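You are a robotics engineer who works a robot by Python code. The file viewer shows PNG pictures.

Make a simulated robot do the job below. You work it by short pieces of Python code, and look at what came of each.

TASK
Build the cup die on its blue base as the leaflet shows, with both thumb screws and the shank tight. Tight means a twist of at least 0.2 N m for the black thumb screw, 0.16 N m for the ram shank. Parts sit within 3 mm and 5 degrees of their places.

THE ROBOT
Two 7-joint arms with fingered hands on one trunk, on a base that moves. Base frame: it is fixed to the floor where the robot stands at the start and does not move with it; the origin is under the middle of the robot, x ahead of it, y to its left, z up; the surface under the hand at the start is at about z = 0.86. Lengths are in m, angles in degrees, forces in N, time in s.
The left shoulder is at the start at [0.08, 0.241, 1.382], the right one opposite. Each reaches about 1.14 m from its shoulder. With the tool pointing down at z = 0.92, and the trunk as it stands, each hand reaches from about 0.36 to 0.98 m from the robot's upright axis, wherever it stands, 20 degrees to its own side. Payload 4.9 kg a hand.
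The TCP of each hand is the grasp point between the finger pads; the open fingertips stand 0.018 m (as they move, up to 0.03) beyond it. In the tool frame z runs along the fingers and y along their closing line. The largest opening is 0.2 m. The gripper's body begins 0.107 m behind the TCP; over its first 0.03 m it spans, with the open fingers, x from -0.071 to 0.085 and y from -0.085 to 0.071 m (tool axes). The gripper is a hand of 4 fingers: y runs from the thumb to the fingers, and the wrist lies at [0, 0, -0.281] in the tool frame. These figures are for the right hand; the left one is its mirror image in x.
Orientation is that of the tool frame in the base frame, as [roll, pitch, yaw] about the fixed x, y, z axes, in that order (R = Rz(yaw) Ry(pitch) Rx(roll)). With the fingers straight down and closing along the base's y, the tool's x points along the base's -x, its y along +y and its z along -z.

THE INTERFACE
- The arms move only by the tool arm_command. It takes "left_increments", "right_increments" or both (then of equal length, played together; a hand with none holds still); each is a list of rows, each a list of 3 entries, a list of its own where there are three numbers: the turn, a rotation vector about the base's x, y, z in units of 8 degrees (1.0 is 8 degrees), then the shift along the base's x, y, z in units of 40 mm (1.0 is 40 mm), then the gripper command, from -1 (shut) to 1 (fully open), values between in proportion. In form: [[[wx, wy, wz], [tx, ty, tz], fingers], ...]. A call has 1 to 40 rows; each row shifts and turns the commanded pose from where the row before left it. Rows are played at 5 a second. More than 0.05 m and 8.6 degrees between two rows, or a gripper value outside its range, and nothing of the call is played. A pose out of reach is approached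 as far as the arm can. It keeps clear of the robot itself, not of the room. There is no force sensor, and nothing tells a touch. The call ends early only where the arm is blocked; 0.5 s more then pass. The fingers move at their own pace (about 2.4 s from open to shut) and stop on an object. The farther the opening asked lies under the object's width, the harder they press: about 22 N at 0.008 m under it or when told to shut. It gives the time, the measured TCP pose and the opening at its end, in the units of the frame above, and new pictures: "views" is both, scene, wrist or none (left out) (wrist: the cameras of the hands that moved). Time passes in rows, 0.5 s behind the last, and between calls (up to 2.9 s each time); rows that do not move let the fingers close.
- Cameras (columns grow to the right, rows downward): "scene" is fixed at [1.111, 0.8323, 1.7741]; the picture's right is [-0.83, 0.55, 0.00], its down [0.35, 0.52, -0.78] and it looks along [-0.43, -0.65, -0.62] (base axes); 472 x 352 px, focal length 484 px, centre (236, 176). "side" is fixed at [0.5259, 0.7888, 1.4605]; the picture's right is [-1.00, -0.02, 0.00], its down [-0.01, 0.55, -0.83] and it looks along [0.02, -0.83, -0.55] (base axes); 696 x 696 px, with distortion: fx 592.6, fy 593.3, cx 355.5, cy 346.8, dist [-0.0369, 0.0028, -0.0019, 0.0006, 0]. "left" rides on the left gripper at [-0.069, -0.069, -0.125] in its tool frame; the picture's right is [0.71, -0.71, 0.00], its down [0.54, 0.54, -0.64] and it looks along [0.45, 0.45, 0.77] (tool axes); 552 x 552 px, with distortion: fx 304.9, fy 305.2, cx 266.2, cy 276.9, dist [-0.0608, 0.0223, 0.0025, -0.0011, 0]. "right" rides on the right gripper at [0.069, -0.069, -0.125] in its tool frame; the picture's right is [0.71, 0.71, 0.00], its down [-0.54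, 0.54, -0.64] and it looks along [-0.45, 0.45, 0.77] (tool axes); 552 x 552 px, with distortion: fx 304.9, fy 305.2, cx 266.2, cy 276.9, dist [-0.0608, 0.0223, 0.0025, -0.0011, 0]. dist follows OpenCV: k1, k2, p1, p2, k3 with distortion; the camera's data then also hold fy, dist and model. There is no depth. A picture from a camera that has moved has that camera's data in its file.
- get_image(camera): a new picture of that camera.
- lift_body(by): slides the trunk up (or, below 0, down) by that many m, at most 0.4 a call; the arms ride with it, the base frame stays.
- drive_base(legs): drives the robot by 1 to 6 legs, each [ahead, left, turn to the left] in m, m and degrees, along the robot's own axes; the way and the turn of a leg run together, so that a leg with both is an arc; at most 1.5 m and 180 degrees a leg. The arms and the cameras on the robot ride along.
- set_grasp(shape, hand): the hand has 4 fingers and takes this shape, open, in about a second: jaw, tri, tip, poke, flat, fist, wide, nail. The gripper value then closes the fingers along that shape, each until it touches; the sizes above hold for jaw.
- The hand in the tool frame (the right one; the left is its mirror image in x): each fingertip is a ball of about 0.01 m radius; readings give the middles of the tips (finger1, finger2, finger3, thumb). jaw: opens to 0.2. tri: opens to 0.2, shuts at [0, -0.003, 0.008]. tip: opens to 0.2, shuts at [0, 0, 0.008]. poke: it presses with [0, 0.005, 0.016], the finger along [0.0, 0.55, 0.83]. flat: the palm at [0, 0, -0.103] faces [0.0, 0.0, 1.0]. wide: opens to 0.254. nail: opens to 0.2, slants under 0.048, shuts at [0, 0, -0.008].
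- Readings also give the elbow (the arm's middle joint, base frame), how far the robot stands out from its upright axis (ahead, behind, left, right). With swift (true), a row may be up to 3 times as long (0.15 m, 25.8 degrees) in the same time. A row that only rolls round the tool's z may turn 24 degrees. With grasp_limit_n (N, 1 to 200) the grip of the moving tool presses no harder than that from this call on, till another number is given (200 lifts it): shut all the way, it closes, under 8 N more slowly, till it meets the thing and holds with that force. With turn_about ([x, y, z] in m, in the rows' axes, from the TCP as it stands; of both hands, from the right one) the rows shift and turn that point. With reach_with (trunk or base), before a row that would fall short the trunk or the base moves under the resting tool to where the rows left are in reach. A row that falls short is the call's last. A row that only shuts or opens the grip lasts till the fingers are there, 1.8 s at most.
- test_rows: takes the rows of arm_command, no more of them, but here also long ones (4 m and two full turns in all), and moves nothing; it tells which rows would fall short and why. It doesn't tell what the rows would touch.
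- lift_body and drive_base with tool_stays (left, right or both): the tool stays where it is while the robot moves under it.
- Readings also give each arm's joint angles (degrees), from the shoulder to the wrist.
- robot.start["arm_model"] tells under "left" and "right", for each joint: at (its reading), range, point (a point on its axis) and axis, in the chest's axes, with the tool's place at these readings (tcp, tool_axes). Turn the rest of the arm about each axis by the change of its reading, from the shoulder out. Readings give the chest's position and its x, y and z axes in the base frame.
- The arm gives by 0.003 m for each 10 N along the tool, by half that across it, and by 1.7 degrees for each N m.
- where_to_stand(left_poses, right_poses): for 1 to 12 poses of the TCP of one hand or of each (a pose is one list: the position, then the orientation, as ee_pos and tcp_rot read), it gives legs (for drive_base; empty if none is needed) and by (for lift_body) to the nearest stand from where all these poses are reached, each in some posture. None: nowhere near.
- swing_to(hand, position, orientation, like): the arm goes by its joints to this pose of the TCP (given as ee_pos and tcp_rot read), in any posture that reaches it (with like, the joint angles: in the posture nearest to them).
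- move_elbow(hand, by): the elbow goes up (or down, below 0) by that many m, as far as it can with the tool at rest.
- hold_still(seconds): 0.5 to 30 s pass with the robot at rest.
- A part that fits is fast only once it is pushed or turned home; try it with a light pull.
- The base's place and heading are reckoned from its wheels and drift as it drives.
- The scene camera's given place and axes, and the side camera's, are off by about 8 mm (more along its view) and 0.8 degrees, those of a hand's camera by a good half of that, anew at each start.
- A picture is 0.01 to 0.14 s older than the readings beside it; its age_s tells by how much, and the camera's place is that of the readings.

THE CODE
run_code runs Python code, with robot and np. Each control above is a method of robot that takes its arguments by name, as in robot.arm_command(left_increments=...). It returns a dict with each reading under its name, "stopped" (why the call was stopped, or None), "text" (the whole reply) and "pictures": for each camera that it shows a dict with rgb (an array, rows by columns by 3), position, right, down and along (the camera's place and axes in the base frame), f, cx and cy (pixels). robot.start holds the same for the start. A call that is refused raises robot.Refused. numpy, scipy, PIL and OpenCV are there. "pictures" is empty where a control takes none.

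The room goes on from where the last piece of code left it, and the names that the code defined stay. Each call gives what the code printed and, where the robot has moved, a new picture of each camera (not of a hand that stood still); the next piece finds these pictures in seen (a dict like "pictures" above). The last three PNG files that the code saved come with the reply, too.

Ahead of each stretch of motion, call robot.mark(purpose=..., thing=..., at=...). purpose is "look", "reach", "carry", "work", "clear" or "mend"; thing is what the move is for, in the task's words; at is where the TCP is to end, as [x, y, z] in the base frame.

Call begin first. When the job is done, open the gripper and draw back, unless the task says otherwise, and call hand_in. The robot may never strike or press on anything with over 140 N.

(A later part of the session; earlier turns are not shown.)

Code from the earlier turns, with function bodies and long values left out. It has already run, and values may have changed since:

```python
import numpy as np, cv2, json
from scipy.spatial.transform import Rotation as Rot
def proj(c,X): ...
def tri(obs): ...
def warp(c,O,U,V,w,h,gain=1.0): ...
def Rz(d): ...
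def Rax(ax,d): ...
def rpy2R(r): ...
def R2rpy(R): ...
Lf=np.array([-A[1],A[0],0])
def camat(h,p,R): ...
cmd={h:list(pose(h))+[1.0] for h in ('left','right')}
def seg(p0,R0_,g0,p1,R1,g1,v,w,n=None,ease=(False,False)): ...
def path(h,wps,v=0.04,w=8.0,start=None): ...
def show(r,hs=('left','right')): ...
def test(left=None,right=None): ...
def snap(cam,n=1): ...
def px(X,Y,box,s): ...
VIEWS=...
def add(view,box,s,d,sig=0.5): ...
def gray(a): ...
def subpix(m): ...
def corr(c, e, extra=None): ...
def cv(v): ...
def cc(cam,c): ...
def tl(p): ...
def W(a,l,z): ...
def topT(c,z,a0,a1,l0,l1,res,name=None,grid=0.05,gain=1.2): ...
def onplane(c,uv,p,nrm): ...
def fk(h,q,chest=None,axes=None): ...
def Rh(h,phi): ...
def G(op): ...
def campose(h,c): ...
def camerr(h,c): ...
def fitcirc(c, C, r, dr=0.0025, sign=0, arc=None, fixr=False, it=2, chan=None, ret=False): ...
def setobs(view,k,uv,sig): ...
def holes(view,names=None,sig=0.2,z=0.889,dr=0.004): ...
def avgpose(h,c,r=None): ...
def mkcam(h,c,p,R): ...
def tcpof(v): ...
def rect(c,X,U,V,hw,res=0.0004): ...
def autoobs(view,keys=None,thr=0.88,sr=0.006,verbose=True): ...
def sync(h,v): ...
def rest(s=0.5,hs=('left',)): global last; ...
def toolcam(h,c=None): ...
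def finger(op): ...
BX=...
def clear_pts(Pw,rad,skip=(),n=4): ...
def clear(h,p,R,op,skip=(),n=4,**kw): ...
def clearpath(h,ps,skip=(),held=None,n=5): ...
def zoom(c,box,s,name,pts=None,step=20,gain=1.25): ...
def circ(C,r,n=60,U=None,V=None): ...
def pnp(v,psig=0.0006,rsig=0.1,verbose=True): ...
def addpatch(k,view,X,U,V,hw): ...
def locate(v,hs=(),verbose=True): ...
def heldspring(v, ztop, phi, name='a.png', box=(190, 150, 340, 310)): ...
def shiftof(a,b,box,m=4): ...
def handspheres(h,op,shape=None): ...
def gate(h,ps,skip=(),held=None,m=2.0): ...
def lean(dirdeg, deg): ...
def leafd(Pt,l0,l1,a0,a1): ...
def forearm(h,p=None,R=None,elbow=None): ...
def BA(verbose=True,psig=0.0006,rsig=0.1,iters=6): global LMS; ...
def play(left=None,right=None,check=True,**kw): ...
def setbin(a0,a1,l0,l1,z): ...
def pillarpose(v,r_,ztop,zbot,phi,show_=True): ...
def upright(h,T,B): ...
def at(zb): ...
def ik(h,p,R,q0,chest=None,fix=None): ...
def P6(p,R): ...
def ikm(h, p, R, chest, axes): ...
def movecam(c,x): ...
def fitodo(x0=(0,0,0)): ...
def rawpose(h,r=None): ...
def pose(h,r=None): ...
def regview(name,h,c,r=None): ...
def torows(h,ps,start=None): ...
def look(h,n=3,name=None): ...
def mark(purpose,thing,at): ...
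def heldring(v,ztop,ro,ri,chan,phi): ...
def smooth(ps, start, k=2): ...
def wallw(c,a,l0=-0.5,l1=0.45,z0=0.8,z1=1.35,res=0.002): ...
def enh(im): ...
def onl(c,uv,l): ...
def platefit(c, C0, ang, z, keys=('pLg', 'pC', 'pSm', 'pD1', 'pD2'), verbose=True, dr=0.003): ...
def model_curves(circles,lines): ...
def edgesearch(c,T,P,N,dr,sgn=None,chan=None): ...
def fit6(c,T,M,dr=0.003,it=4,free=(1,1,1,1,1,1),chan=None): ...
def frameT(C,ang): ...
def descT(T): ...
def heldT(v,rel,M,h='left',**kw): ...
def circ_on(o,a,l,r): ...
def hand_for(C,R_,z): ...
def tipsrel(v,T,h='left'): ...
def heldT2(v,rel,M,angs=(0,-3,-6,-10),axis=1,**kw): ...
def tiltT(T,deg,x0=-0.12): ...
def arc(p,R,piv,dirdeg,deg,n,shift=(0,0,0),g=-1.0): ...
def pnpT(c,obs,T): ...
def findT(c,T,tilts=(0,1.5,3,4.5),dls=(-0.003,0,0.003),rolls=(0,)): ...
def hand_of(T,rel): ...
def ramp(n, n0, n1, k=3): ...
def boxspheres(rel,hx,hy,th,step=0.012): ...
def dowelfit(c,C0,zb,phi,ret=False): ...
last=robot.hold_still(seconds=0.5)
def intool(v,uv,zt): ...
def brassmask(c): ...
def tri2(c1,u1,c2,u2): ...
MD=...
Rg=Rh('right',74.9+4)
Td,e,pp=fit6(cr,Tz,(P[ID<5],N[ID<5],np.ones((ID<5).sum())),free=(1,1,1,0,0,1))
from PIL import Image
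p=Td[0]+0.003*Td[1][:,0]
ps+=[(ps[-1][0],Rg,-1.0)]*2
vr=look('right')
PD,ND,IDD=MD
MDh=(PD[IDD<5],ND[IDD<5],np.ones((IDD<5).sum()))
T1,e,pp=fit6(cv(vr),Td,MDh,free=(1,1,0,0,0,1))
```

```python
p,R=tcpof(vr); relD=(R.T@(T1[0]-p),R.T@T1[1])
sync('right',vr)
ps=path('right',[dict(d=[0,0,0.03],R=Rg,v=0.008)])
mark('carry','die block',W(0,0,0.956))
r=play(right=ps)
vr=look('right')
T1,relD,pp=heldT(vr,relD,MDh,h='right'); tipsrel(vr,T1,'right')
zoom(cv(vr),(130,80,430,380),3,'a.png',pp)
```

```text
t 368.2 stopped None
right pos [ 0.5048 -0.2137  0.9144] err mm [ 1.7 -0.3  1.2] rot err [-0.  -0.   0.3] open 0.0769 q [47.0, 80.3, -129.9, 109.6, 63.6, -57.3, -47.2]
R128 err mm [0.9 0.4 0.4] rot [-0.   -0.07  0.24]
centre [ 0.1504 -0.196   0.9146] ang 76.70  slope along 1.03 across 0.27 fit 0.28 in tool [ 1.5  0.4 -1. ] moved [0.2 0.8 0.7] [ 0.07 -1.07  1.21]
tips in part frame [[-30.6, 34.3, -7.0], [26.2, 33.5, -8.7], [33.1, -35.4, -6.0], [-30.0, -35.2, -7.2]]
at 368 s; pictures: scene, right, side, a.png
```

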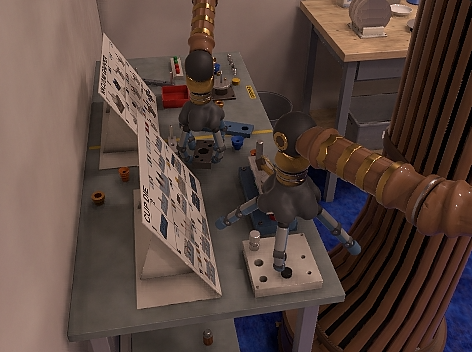

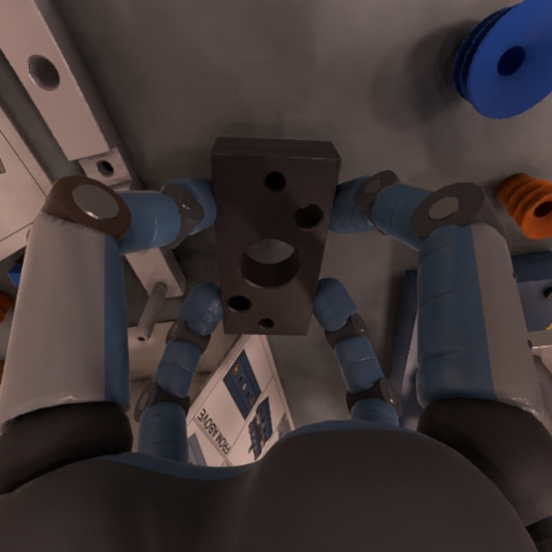

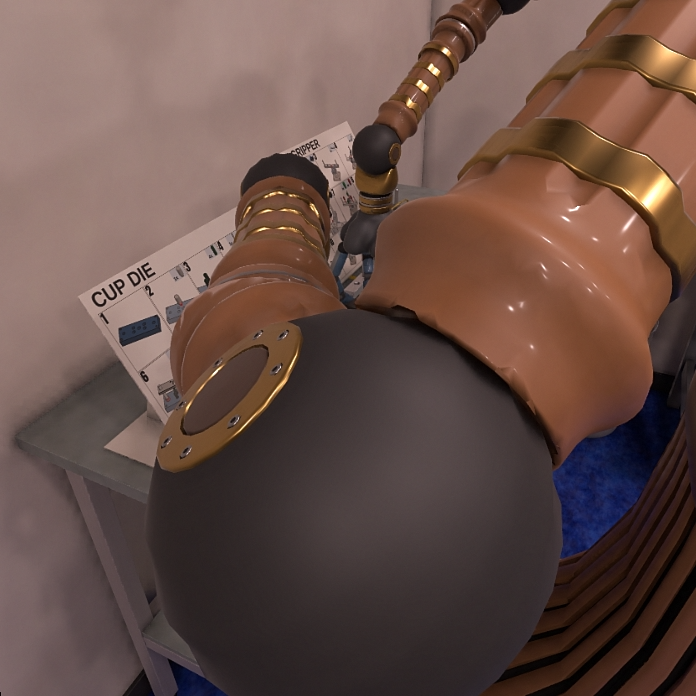

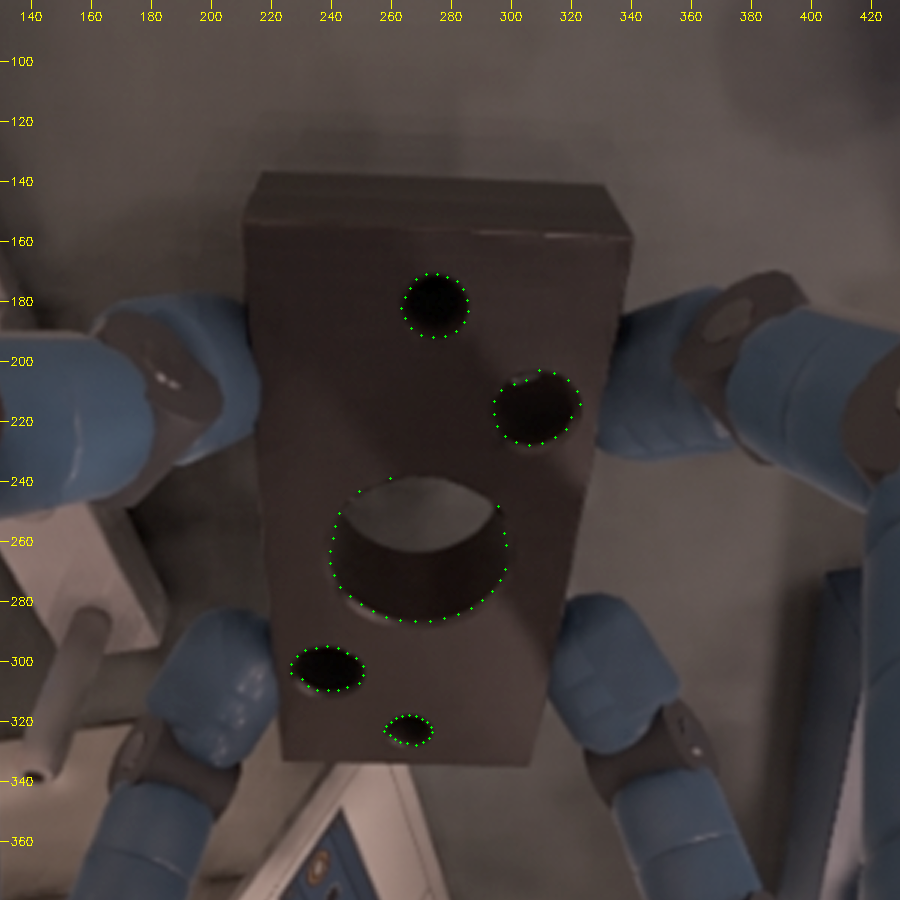

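```python
BX.pop('die',None)
Tt=frameT(W(-0.0002,0.0,0.983),90.0)
pt,Rt=hand_of(Tt,relD); print(np.round(tl(pt),4))
p0=cmd['right'][0]; R0=cmd['right'][1]
def spline(p0,pts,n,R0,R1,g0=-1.0,g1=None,k=5,r0=0,r1=None):
    from scipy.interpolate import CubicSpline
    P=np.array([p0]+list(pts)); s=np.r_[0,np.cumsum(np.linalg.norm(np.diff(P,axis=0),axis=1))]
    cs=CubicSpline(s,P,bc_type='natural'); u=np.linspace(0,s[-1],400); Q=cs(u); L=np.r_[0,np.cumsum(np.linalg.norm(np.diff(Q,axis=0),axis=1))]
    t=ramp(n,0,n,k); rv=Rot.from_matrix(R1@R0.T).as_rotvec(); tr=ramp(n,r0,r1 or n,min(k,3)); g1=g0 if g1 is None else g1
    return [(np.array([np.interp(x*L[-1],L,Q[:,j]) for j in range(3)]),Rot.from_rotvec(rv*y).as_matrix()@R0,g0+(g1-g0)*y) for x,y in zip(t,tr)]
ps=spline(p0,[W(0.128,-0.172,0.962),W(0.088,-0.095,0.992),W(0.05,-0.015,0.996),pt],20,R0,Rt)
held=boxspheres(relD,0.059,0.026,0.024)
def clearheld(h,ps,op,skip=(),held=None,n=5,**kw):
    S=handspheres(h,op,**kw)
    if held is not None: S=np.vstack([S,held])
    Pw=[];rad=[];prev=cmd[h]
    for p,R,g in ps:
        for t in (0.5,1): Pw.append(S[:,:3]@R.T+prev[0]*(1-t)+p*t); rad.append(S[:,3])
        prev=(p,R,g)
    return clear_pts(np.vstack(Pw),np.concatenate(rad),skip,n)
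print(clearheld('right',ps,0.077,held=held))
for p,R,g in ps: print(np.round(tl(p),3))
t=robot.test_rows(right_increments=torows('right',ps)); print(t['text'])
print(np.round(np.array([tl(np.array(last['left_ee_pos'])+pose('left')[1]@np.array(x)) for x in last['left_fingertips']]),3))
```

```text
[0.0011 0.0008 0.982 ]
[(6.2, 'dA'), (6.2, 'dB'), (12.9, 'pR'), (16.2, 'punch'), (18.3, 'pin1')]
[ 0.15  -0.195  0.916]
[ 0.147 -0.193  0.922]
[ 0.144 -0.19   0.931]
[ 0.139 -0.185  0.942]
[ 0.132 -0.177  0.955]
[ 0.123 -0.166  0.968]
[ 0.114 -0.151  0.978]
[ 0.105 -0.135  0.984]
[ 0.097 -0.117  0.988]
[ 0.089 -0.099  0.991]
[ 0.083 -0.08   0.994]
[ 0.077 -0.062  0.996]
[ 0.07  -0.043  0.998]
[ 0.061 -0.026  0.998]
[ 0.047 -0.013  0.995]
[ 0.032 -0.006  0.991]
[ 0.02  -0.003  0.988]
[ 0.01  -0.001  0.985]
[0.004 0.    0.983]
[0.001 0.001 0.982]
every row is in reach
right fingertips at the last pose, as now bent (base frame): [[0.405, 0.015, 0.977], [0.428, 0.067, 0.975], [0.493, 0.044, 0.976], [0.468, -0.013, 0.976]]
[[ 0.162  0.23   1.012]
 [ 0.056  0.347  0.991]
 [-0.102  0.354  1.013]
 [ 0.006  0.24   0.992]]
at 368 s; pictures: scene, side
```

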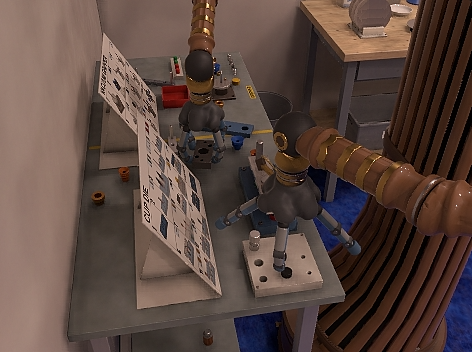

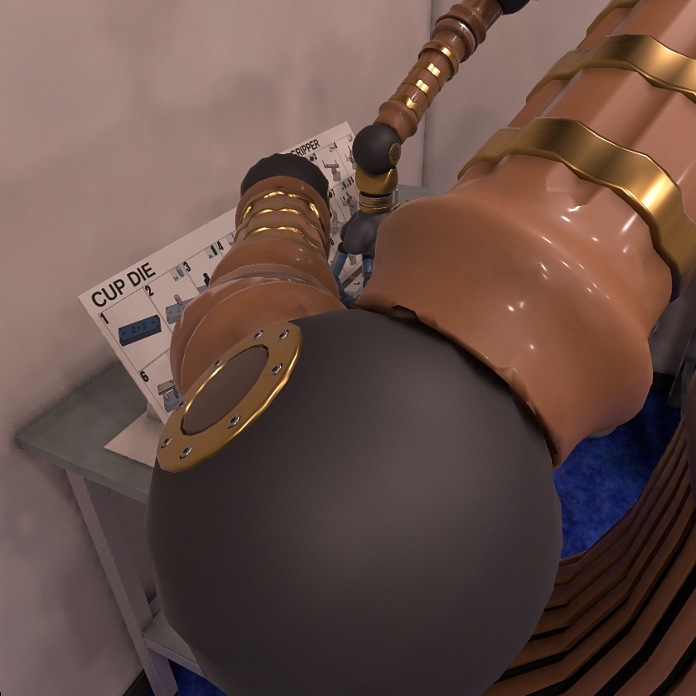

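```python
r=play(right=ps)
vr=look('right')
T1,relD,pp=heldT(vr,relD,MDh,h='right'); tipsrel(vr,T1,'right')
c=cv(vr)
def circ3(a,l,z,r,n=36): return [W(a+r*np.cos(t),l+r*np.sin(t),z) for t in np.linspace(0,2*np.pi,n,endpoint=False)]
pts=list(pp)+list(proj(c,np.array(circ3(-0.0002,0.099,0.998,0.008,16)+circ3(-0.0001,-0.1011,0.998,0.01,16))))
zoom(c,(0,0,552,552),2,'a.png',pts,step=40)
```

```text
t 373.4 stopped None
right pos [0.4499 0.0282 0.982 ] err mm [1.6 0.5 0. ] rot err [0.1 0.  0.2] open 0.0765 q [24.9, 76.9, -123.6, 125.2, 58.4, -72.9, -25.2]
R129 err mm [ 0.8  1.1 -0.1] rot [ 0.08 -0.01  0.17]
centre [0.0007 0.001  0.9837] ang 90.36  slope along -0.35 across 0.82 fit 0.61 in tool [ 1.6  0.3 -1.8] moved [ 0.  -0.1 -0.8] [0.79 0.42 0.19]
tips in part frame [[-29.2, 34.1, -7.6], [27.4, 33.7, -9.6], [33.4, -35.2, -8.7], [-29.9, -35.2, -7.7]]
at 373 s; pictures: scene, right, side, a.png
```

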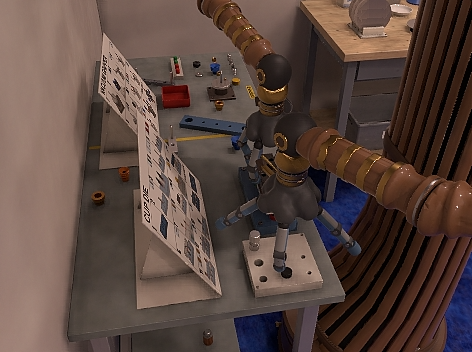

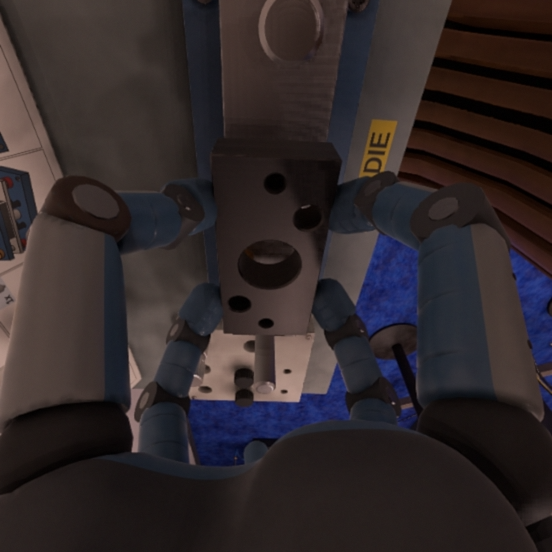

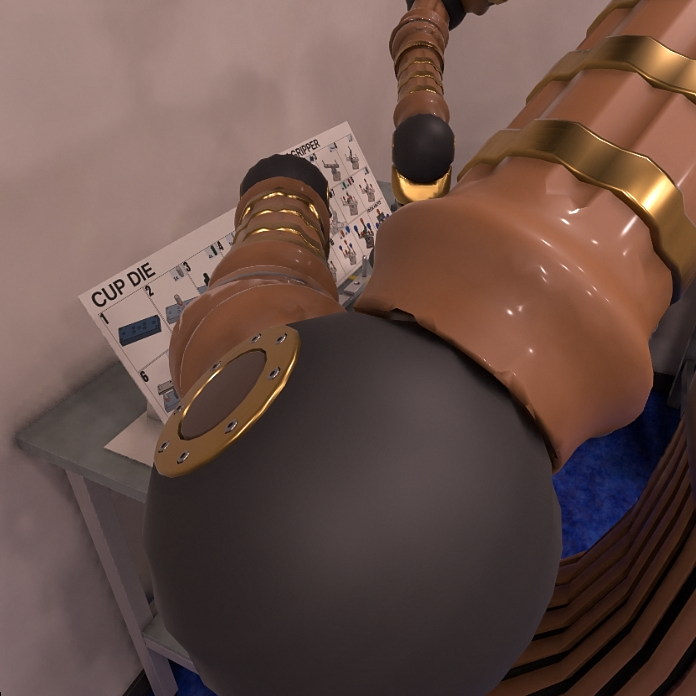

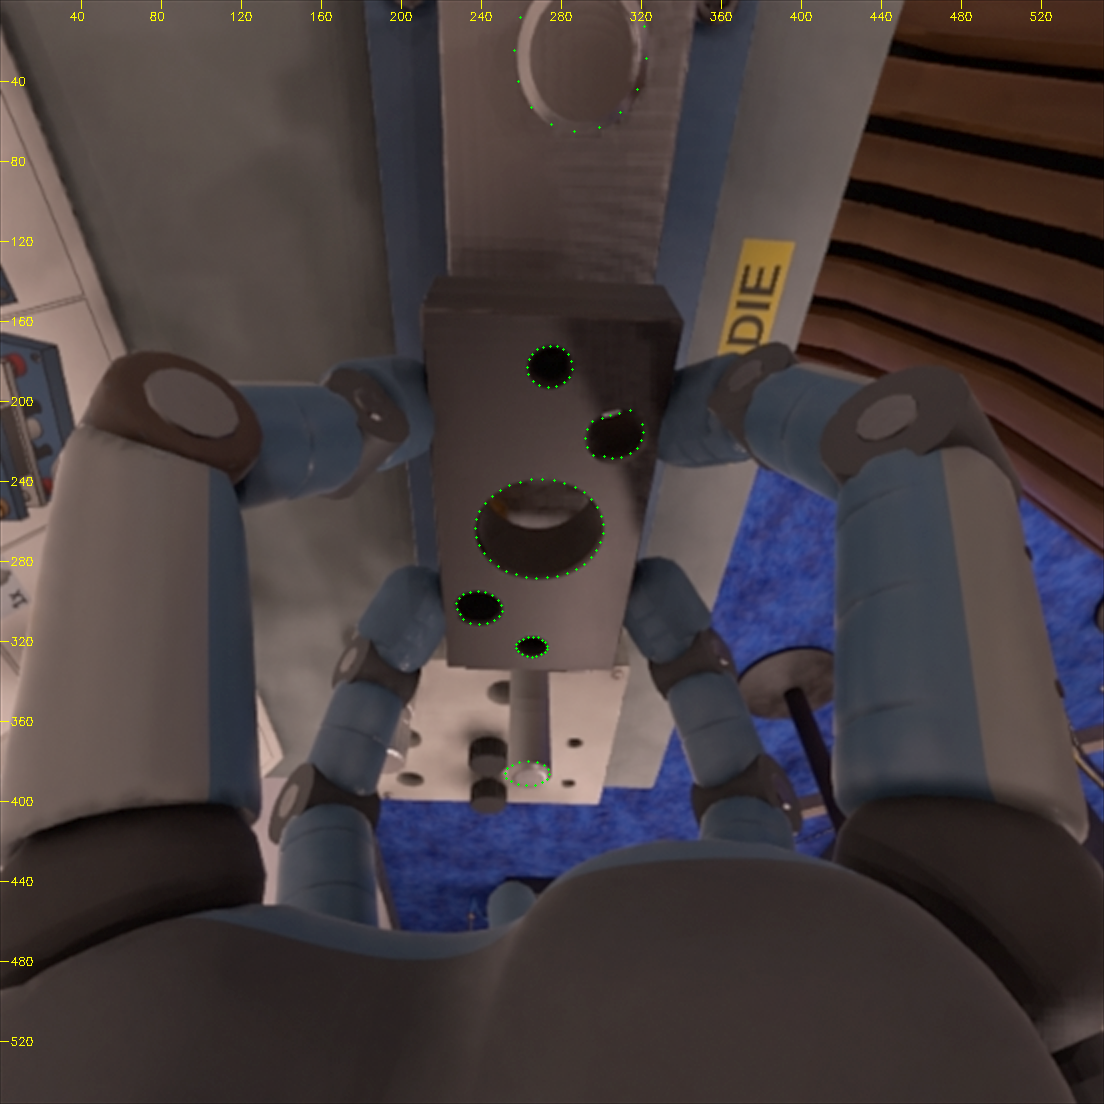

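```python
c=cv(vr)
C,r_,e,pp1=fitcirc(c,W(-0.0003,-0.1011,0.998),0.0083,0.0012,arc=(-30,210),it=3,ret=True); print('thick',np.round(tl(C),4),r_,e)
C2,r2,e2,pp2=fitcirc(c,W(-0.0003,-0.1011,0.9965),0.010,0.001,arc=(-30,210),it=3,ret=True); print('thick outer',np.round(tl(C2),4),r2,e2)
def edgeline(c,a,l0,l1,z,n=12,dr=0.003,axis='a',chan=None):
    out=[];uvs=[]
    img=c['rgb'].astype(np.float32); img=img.mean(2) if chan is None else img@np.array(chan,np.float32)
    img=cv2.GaussianBlur(img,(0,0),0.7)
    from scipy.ndimage import map_coordinates
    for l in np.linspace(l0,l1,n):
        s=np.linspace(-dr,dr,61); P=np.array([W(a+x,l,z) if axis=='a' else W(l,a+x,z) for x in s]); uv=proj(c,P)
        I=map_coordinates(img,[uv[:,1],uv[:,0]],order=3); g=np.abs(np.gradient(I)); k=np.argmax(g[2:-2])+2
        out.append(a+s[k]); uvs.append(uv[k])
    return np.array(out),uvs
eb,u1=edgeline(c,0.028,-0.11,-0.062,0.9345,chan=[1,0,-0.6]); ef,u2=edgeline(c,-0.028,-0.11,-0.062,0.9345,chan=[1,0,-0.6])
print(np.round(eb*1000,1),np.round(ef*1000,1),np.round((eb+ef)*500,2))
e1,u3=edgeline(c,0.008,0.099,0.099,0.98,n=1,dr=0.002); e2,u4=edgeline(c,-0.008,0.099,0.099,0.98,n=1,dr=0.002); print('thin',e1,e2,(e1+e2)/2)
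T2,e,pp=fit6(c,T1,MDh,dr=0.0015); print(descT(T2),e)
zoom(c,(200,0,360,200),5,'a.png',list(pp1)+list(pp2)+u1+u2)
zoom(c,(200,220,340,410),5,'b.png',list(pp)+u3+u4+list(proj(c,np.array(circ3(0.0166,0.030,0.948,0.006,16)+circ3(-0.001,-0.001,0.938,0.013,36)))),gain=1.8)
```

```text
thick [-0.0009 -0.1008  0.998 ] 0.008392609528246922 2.9180415090446568e-05
thick outer [ 0.     -0.1006  0.9965] 0.009475083521871213 3.700936885324583e-05
[28.9 28.8 28.9 29.  28.8 28.9 28.7 28.9 28.9 28.9 28.9 28.8] [-29.  -29.4 -29.5 -29.3 -29.4 -29.3 -29.4 -29.4 -29.4 -29.2 -29.4 -29.4] [-0.05 -0.3  -0.3  -0.15 -0.3  -0.2  -0.35 -0.25 -0.25 -0.15 -0.25 -0.3 ]
thin [0.0069] [-0.0086] [-0.0009]
centre [0.0007 0.0009 0.9837] ang 90.38  slope along -0.38 across 0.84 0.5977214857437126
at 373 s; pictures: a.png, b.png
```

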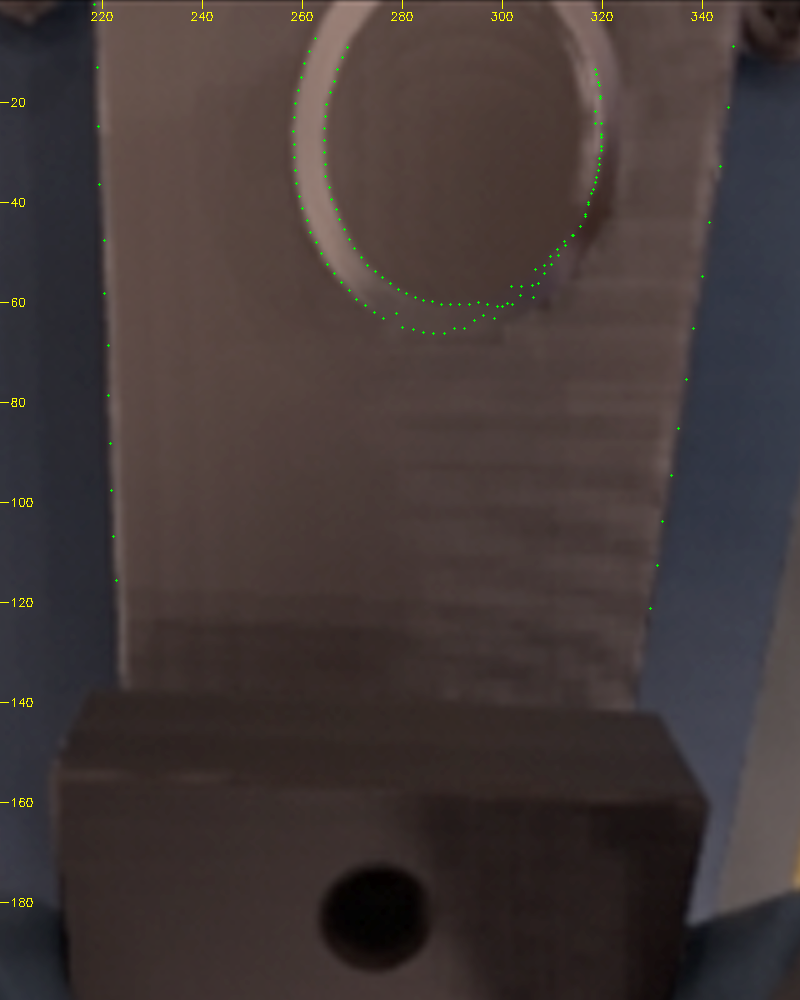

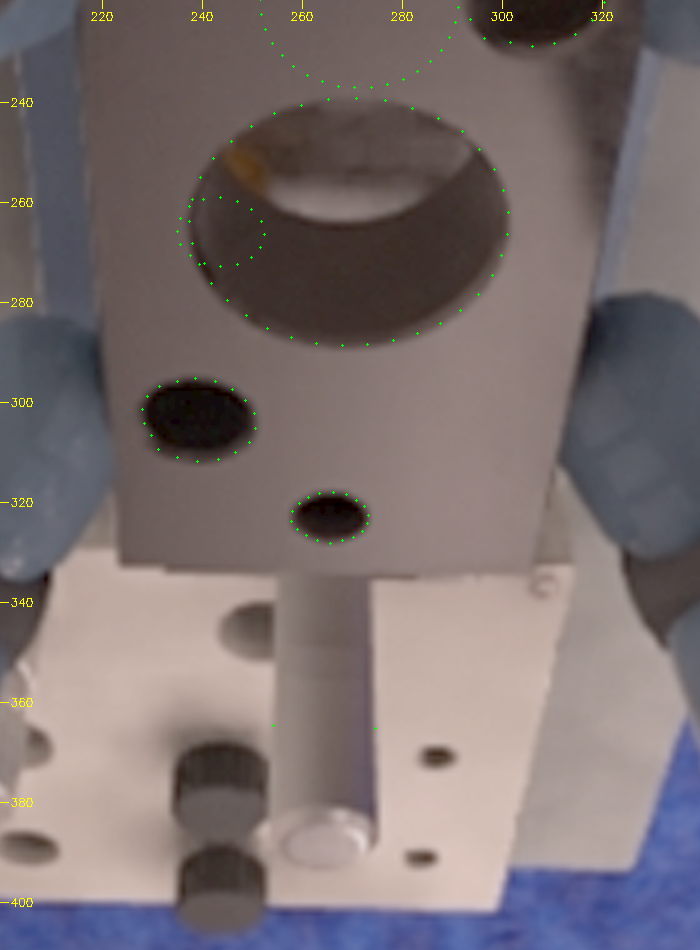

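```python
c0=cv('R127'); T0,e,_=fit6(c0,Td,MDh,free=(1,1,0,0,0,1))
from scipy.ndimage import map_coordinates
def edgeT(c,T,axis,pos,t0,t1,z=0,n=10,dr=0.003):
    img=cv2.GaussianBlur(c['rgb'].astype(np.float32),(0,0),0.7); out=[];uvs=[]
    for t in np.linspace(t0,t1,n):
        s=np.linspace(-dr,dr,61); P=np.array([[pos+x,t,z] if axis==0 else [t,pos+x,z] for x in s])@T[1].T+T[0]; uv=proj(c,P)
        I=np.array([map_coordinates(img[...,k],[uv[:,1],uv[:,0]],order=3) for k in range(3)]); g=np.linalg.norm(np.gradient(I,axis=1),axis=0); k=np.argmax(g[2:-2])+2
        out.append(pos+s[k]); uvs.append(uv[k])
    return np.round(np.array(out)*1000,1),uvs
U=[]
for nm,cx,T in (('tab',c0,T0),('now',c,T1)):
    print(nm)
    for ax,pos,t0,t1,z in ((1,0.026,-0.055,0.055,0),(1,-0.026,-0.055,0.055,0),(0,0.06,-0.022,0.022,0),(0,-0.06,-0.022,0.022,0),(0,-0.06,-0.022,0.022,-0.0236)):
        o,u=edgeT(cx,T,ax,pos,t0,t1,z,dr=0.0025); print(ax,pos,z,o); U+=u if nm=='now' else []
zoom(c,(190,120,360,350),4,'a.png',U,gain=1.8)
```

```text
tab
1 0.026 0 [28.  27.9 24.7 27.9 27.9 28.3 28.3 27.7 27.7 27.7]
1 -0.026 0 [-28.3 -27.4 -27.2 -28.2 -27.8 -28.3 -28.2 -23.7 -27.7 -27.4]
0 0.06 0 [60.2 59.8 59.7 60.  60.  59.7 60.2 59.9 59.8 59.8]
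0 -0.06 0 [-58.  -58.  -58.  -58.  -58.7 -58.4 -58.4 -58.4 -58.5 -58.4]
0 -0.06 -0.0236 [-58.6 -58.6 -58.6 -58.7 -58.6 -58.7 -58.7 -58.7 -58.6 -58.6]
now
1 0.026 0 [28.2 24.7 23.7 28.  27.8 27.1 27.3 27.2 26.8 27.8]
1 -0.026 0 [-27.3 -27.2 -26.7 -28.  -28.2 -28.3 -27.6 -23.7 -27.8 -27.9]
0 0.06 0 [58.8 59.2 59.1 59.1 57.8 58.2 59.1 58.9 57.9 57.7]
0 -0.06 0 [-58.5 -58.5 -57.7 -57.7 -57.7 -57.7 -57.7 -57.7 -57.7 -57.7]
0 -0.06 -0.0236 [-58.4 -58.5 -59.1 -58.2 -57.9 -58.3 -58.9 -58.7 -58.8 -58.8]
at 373 s; pictures: a.png
```

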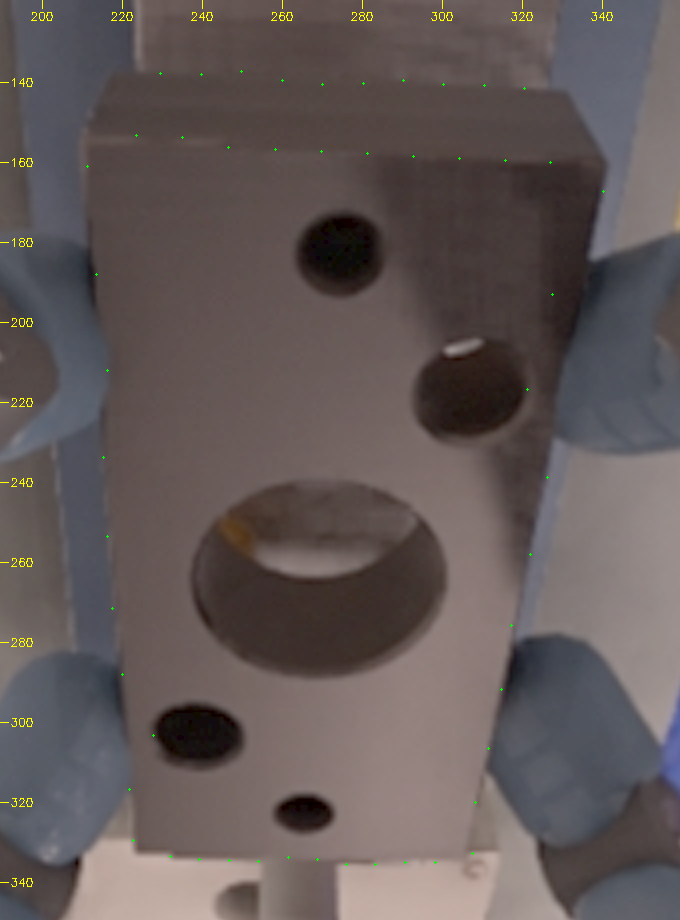

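```python
T128,r128,_=heldT('R128',relD,MDh,h='right')
T1,relD,pp=heldT(vr,r128,MDh,h='right',free=(1,1,0,0,0,1))
sync('right',vr)
def dieat(z): return hand_of(frameT(W(-0.0004,0.0001,z),90.05),relD)
p1,R1=dieat(0.9775); p2,_=dieat(0.966)
print(np.round((tl(p1)-tl(cmd['right'][0]))*1000,1),np.degrees(Rot.from_matrix(R1@cmd['right'][1].T).as_rotvec()))
ps=path('right',[dict(p=p1,R=R1,n=3),dict(p=p2,n=5)])
r=play(right=ps)
vr=look('right')
T1,rel2,pp=heldT(vr,relD,MDh,h='right'); tipsrel(vr,T1,'right')
zoom(cv(vr),(150,0,400,410),2.5,'a.png',pp,gain=1.6)
```

```text
centre [ 0.1504 -0.196   0.9146] ang 76.71  slope along 1.04 across 0.24 fit 0.31 in tool [ 1.5  0.4 -1. ] moved [-0.   0.1  0.8] [-0.81 -0.43 -0.18]
centre [0.0005 0.0015 0.9829] ang 90.20  slope along 0.08 across 0.01 fit 0.59 in tool [ 1.2  0.8 -1. ] moved [-0.3  0.4 -0. ] [-0.    0.    0.02]
[-0.9 -1.4 -5.4] [-0.0766  0.0278 -0.1468]
t 376.1 stopped None
right pos [0.448  0.0276 0.9652] err mm [-0.   0.2  0.2] rot err [0.1 0.  0.1] open 0.0765 q [24.9, 75.7, -125.0, 123.9, 56.8, -72.1, -25.4]
R130 err mm [-0.4  0.1 -0.1] rot [ 0.12 -0.02  0.12]
centre [-0.0007 -0.0001  0.9662] ang 90.26  slope along -0.05 across 0.52 fit 0.46 in tool [ 1.4  0.5 -1.3] moved [ 0.2 -0.3 -0.3] [0.48 0.17 0.08]
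tips in part frame [[-29.6, 34.0, -6.7], [27.0, 33.8, -9.1], [33.2, -35.1, -8.5], [-30.2, -35.2, -7.3]]
at 376 s; pictures: scene, right, side, a.png
```

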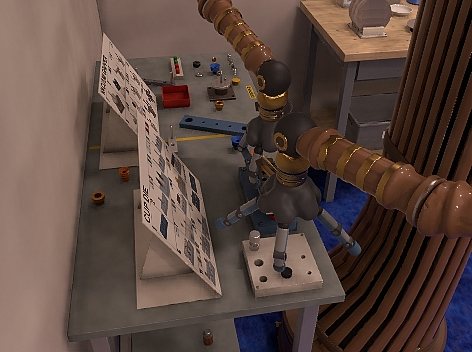

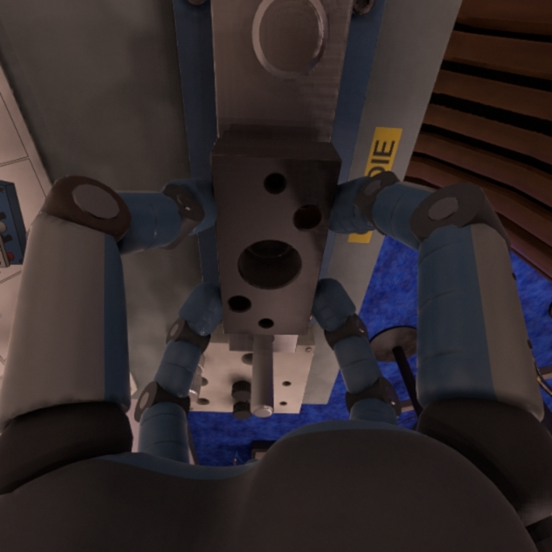

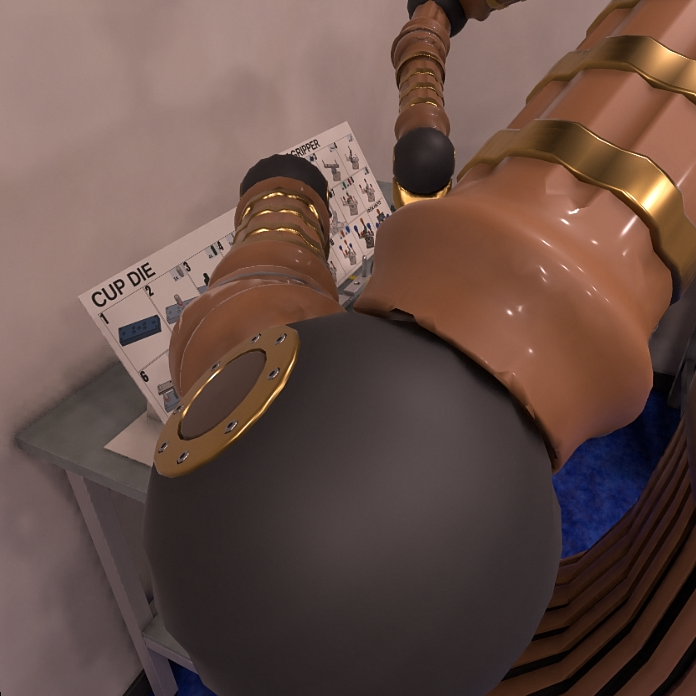

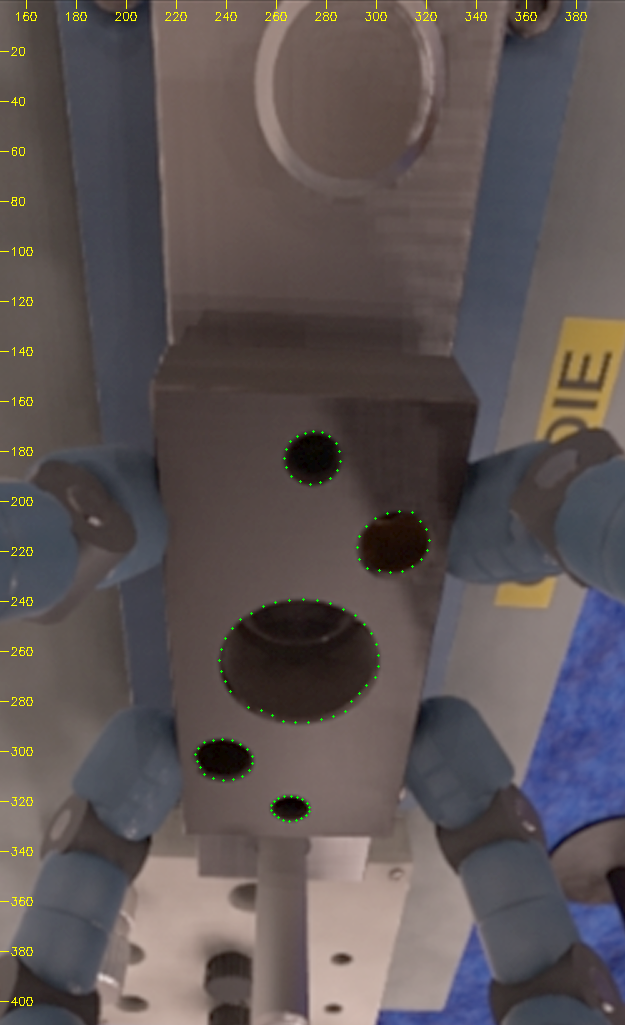

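```python
ps=path('right',[dict(d=[0,0,-0.0095],n=4)])
r=play(right=ps)
vr=look('right')
T1,rel2,pp=heldT(vr,relD,MDh,h='right'); tipsrel(vr,T1,'right')
c=cv(vr)
eb,u1=edgeline(c,0.029,-0.085,-0.062,0.9345,chan=[1,0,-0.6],n=6); ef,u2=edgeline(c,-0.029,-0.085,-0.062,0.9345,chan=[1,0,-0.6],n=6)
print(np.round(eb*1000,1),np.round(ef*1000,1))
zoom(cv(vr),(150,0,400,410),2.5,'a.png',pp,gain=1.6)
```

```text
t 378.0 stopped None
right pos [0.4477 0.027  0.9573] err mm [-0.3 -0.4  1.8] rot err [0.6 0.2 0. ] open 0.0765 q [25.2, 75.0, -125.6, 123.1, 56.4, -71.3, -26.0]
R131 err mm [-0.7 -0.5  2.3] rot [0.5  0.17 0.04]
centre [-0.0009 -0.0008  0.9592] ang 90.10  slope along 0.95 across 0.87 fit 0.38 in tool [ 1.4  0.4 -1.4] moved [ 0.1 -0.4 -0.4] [ 0.51 -0.57  0.02]
tips in part frame [[-29.7, 34.1, -6.5], [26.6, 33.2, -8.7], [32.4, -35.4, -7.7], [-30.2, -35.2, -7.0]]
[28.2 28.1 28.1 28.2 28.3 28.3] [-30.3 -30.2 -30.1 -30.2 -30.2 -30.3]
at 378 s; pictures: scene, right, side, a.png
```

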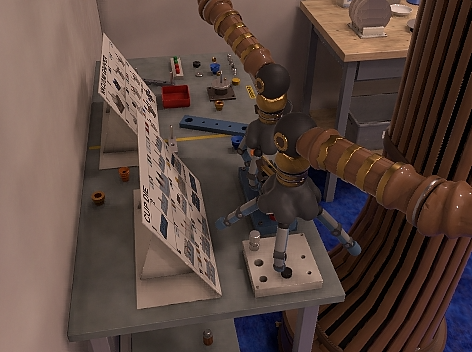

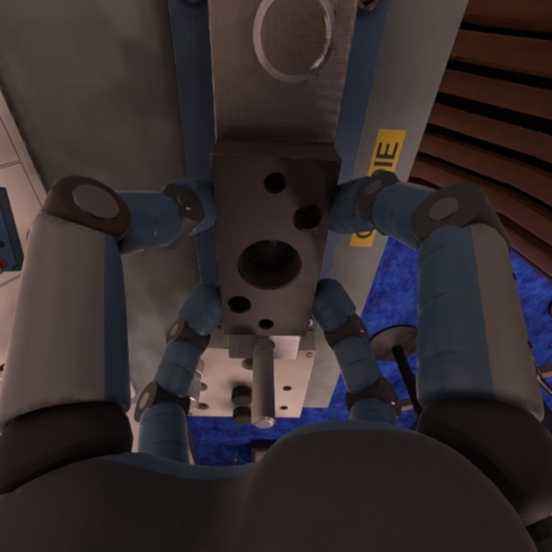

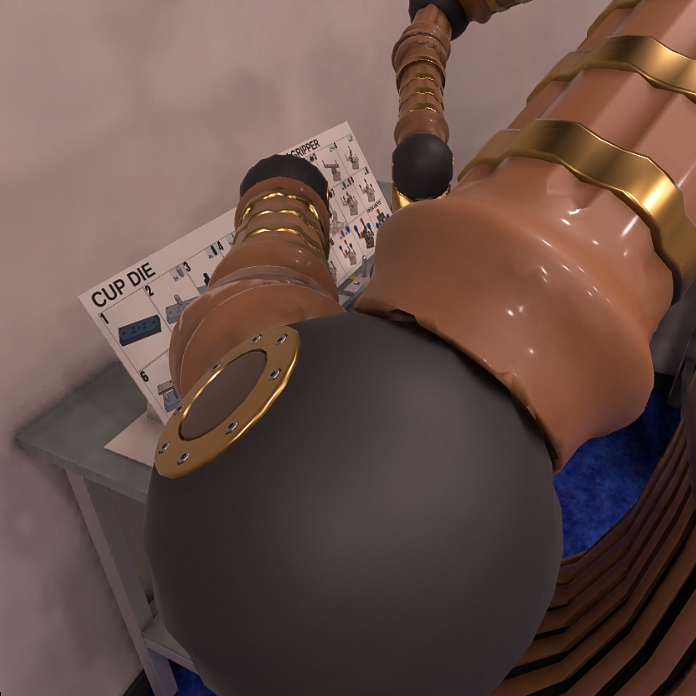

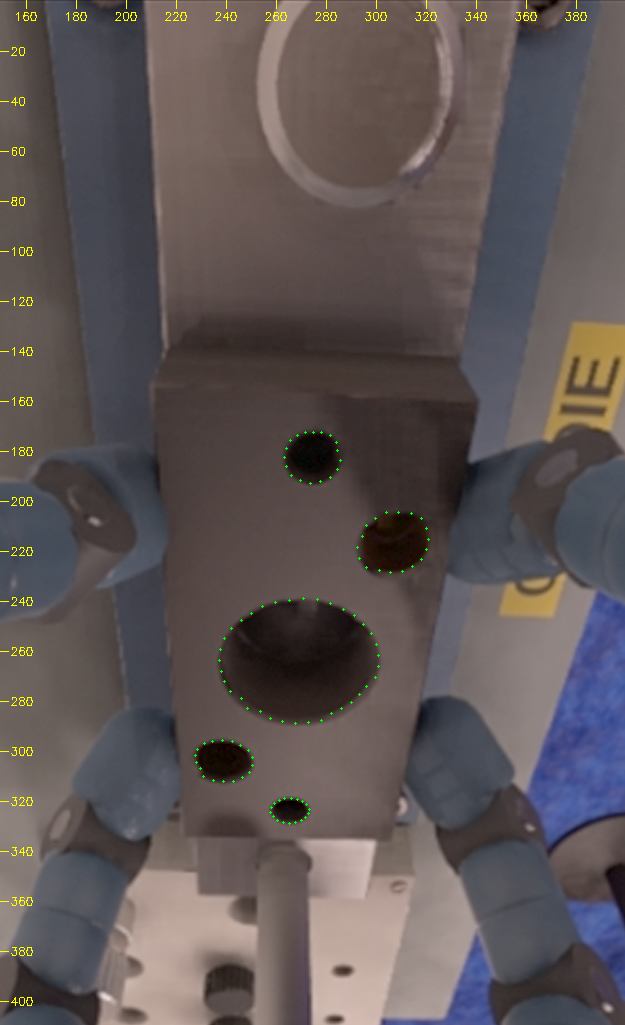

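```python
print(list(VIEWS.keys()))
pad=W(-0.041,-0.7055,0.879)
res=[]
for k in VIEWS:
    try:
        c=cv(k); d=pad-c['position']; uv=proj(c,pad); cosang=d@c['along']/np.linalg.norm(d)
        if cosang>0.6 and 0<uv[0]<c['rgb'].shape[1] and 0<uv[1]<c['rgb'].shape[0]: res.append((round(np.linalg.norm(d)/c['f']*1000,2),k,np.round(uv)))
    except Exception as e: pass
print(sorted(res,key=lambda x:x[0])[:10])
import os,glob
print(sorted(glob.glob('*.png'),key=os.path.getmtime)[:80])
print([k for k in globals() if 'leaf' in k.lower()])
```

```text
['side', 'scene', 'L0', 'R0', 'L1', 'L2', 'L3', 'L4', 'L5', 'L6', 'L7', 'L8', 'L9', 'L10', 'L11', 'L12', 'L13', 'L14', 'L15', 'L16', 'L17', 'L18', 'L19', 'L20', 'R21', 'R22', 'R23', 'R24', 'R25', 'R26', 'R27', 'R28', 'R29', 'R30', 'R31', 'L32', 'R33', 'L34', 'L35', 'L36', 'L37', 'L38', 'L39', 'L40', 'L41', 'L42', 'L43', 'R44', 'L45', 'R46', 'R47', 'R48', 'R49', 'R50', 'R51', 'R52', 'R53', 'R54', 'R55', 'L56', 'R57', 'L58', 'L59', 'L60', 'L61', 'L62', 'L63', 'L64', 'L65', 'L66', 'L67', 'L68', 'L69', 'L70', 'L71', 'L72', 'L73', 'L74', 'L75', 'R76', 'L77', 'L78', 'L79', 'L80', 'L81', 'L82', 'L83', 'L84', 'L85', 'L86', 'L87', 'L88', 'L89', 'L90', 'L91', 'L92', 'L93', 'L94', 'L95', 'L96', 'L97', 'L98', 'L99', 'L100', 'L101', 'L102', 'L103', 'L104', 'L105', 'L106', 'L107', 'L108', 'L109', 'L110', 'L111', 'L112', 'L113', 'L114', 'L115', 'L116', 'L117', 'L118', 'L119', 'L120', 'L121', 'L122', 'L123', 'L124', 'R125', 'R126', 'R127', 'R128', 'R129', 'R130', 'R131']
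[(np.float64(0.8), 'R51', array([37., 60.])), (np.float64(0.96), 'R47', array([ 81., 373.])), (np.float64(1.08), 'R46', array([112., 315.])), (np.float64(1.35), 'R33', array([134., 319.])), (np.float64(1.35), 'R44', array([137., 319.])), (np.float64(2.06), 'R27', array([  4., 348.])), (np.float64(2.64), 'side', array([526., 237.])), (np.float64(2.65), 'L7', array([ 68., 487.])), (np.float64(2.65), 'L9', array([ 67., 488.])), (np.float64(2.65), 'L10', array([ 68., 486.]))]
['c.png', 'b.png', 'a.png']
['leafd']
at 378 s; pictures: none, as the robot has not moved
```

```python
o=W(0.323,0.308,1.123); dn=W(0.171,0.308,0.8615)-o; Ln=np.linalg.norm(dn); dn/=Ln
cen=o+dn*Ln*0.7-Lf*0.209; nrm=np.cross(-Lf,dn)
res=[]
for k in VIEWS:
    c=cv(k); d=cen-c['position']; uv=proj(c,cen); cosang=d@c['along']/np.linalg.norm(d)
    if cosang>0.6 and 30<uv[0]<c['rgb'].shape[1]-30 and 30<uv[1]<c['rgb'].shape[0]-30: res.append((round(np.linalg.norm(d)/c['f']*1000/abs(d@nrm/np.linalg.norm(d)),2),k,np.round(uv)))
res=sorted(res,key=lambda x:x[0]); print(res[:25])
ims=[]
for k in ('R51','R47','R46'):
    c=cv(k); u,v=proj(c,pad).astype(int); im=np.pad(c['rgb'],((60,60),(60,60),(0,0)))[v+60-40:v+60+40,u+60-40:u+60+40]
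    ims.append(cv2.resize(np.clip(im*1.4,0,255).astype(np.uint8),None,fx=5,fy=5,interpolation=cv2.INTER_CUBIC))
Image.fromarray(np.hstack(ims)).save('b.png')
```

```text
[(np.float64(0.73), 'L13', array([142., 405.])), (np.float64(0.83), 'L12', array([166., 330.])), (np.float64(1.08), 'L19', array([368., 441.])), (np.float64(1.09), 'L11', array([450., 286.])), (np.float64(1.11), 'L1', array([268., 138.])), (np.float64(1.11), 'L18', array([357., 409.])), (np.float64(1.13), 'R55', array([268., 460.])), (np.float64(1.14), 'L41', array([264., 419.])), (np.float64(1.15), 'L117', array([277., 423.])), (np.float64(1.16), 'L116', array([278., 420.])), (np.float64(1.17), 'L34', array([101., 380.])), (np.float64(1.18), 'L115', array([278., 405.])), (np.float64(1.19), 'L40', array([265., 382.])), (np.float64(1.2), 'L17', array([304., 427.])), (np.float64(1.2), 'L118', array([277., 390.])), (np.float64(1.22), 'R54', array([268., 380.])), (np.float64(1.23), 'L16', array([301., 370.])), (np.float64(1.24), 'L2', array([395., 260.])), (np.float64(1.26), 'L14', array([101., 407.])), (np.float64(1.26), 'L15', array([ 92., 440.])), (np.float64(1.27), 'L42', array([265., 356.])), (np.float64(1.27), 'L43', array([267., 355.])), (np.float64(1.31), 'L4', array([471., 413.])), (np.float64(1.31), 'R31', array([373., 444.])), (np.float64(1.33), 'L32', array([130., 311.]))]
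at 378 s; pictures: b.png
```

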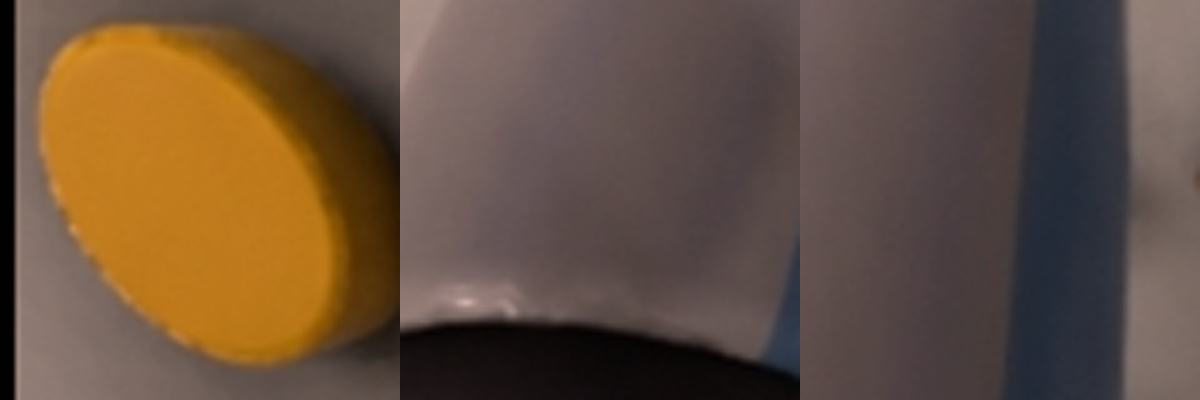

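```python
rs=0.0003
for nm,k in (('a.png','L13'),('b.png','L12'),('c.png','L11')):
    c=cv(k); im=warp(c,o+dn*0.10,-Lf*rs,dn*rs,int(0.42/rs),int((Ln-0.10)/rs),1.3); Image.fromarray(im).save(nm)
```

```text
at 378 s; pictures: a.png, b.png, c.png
```

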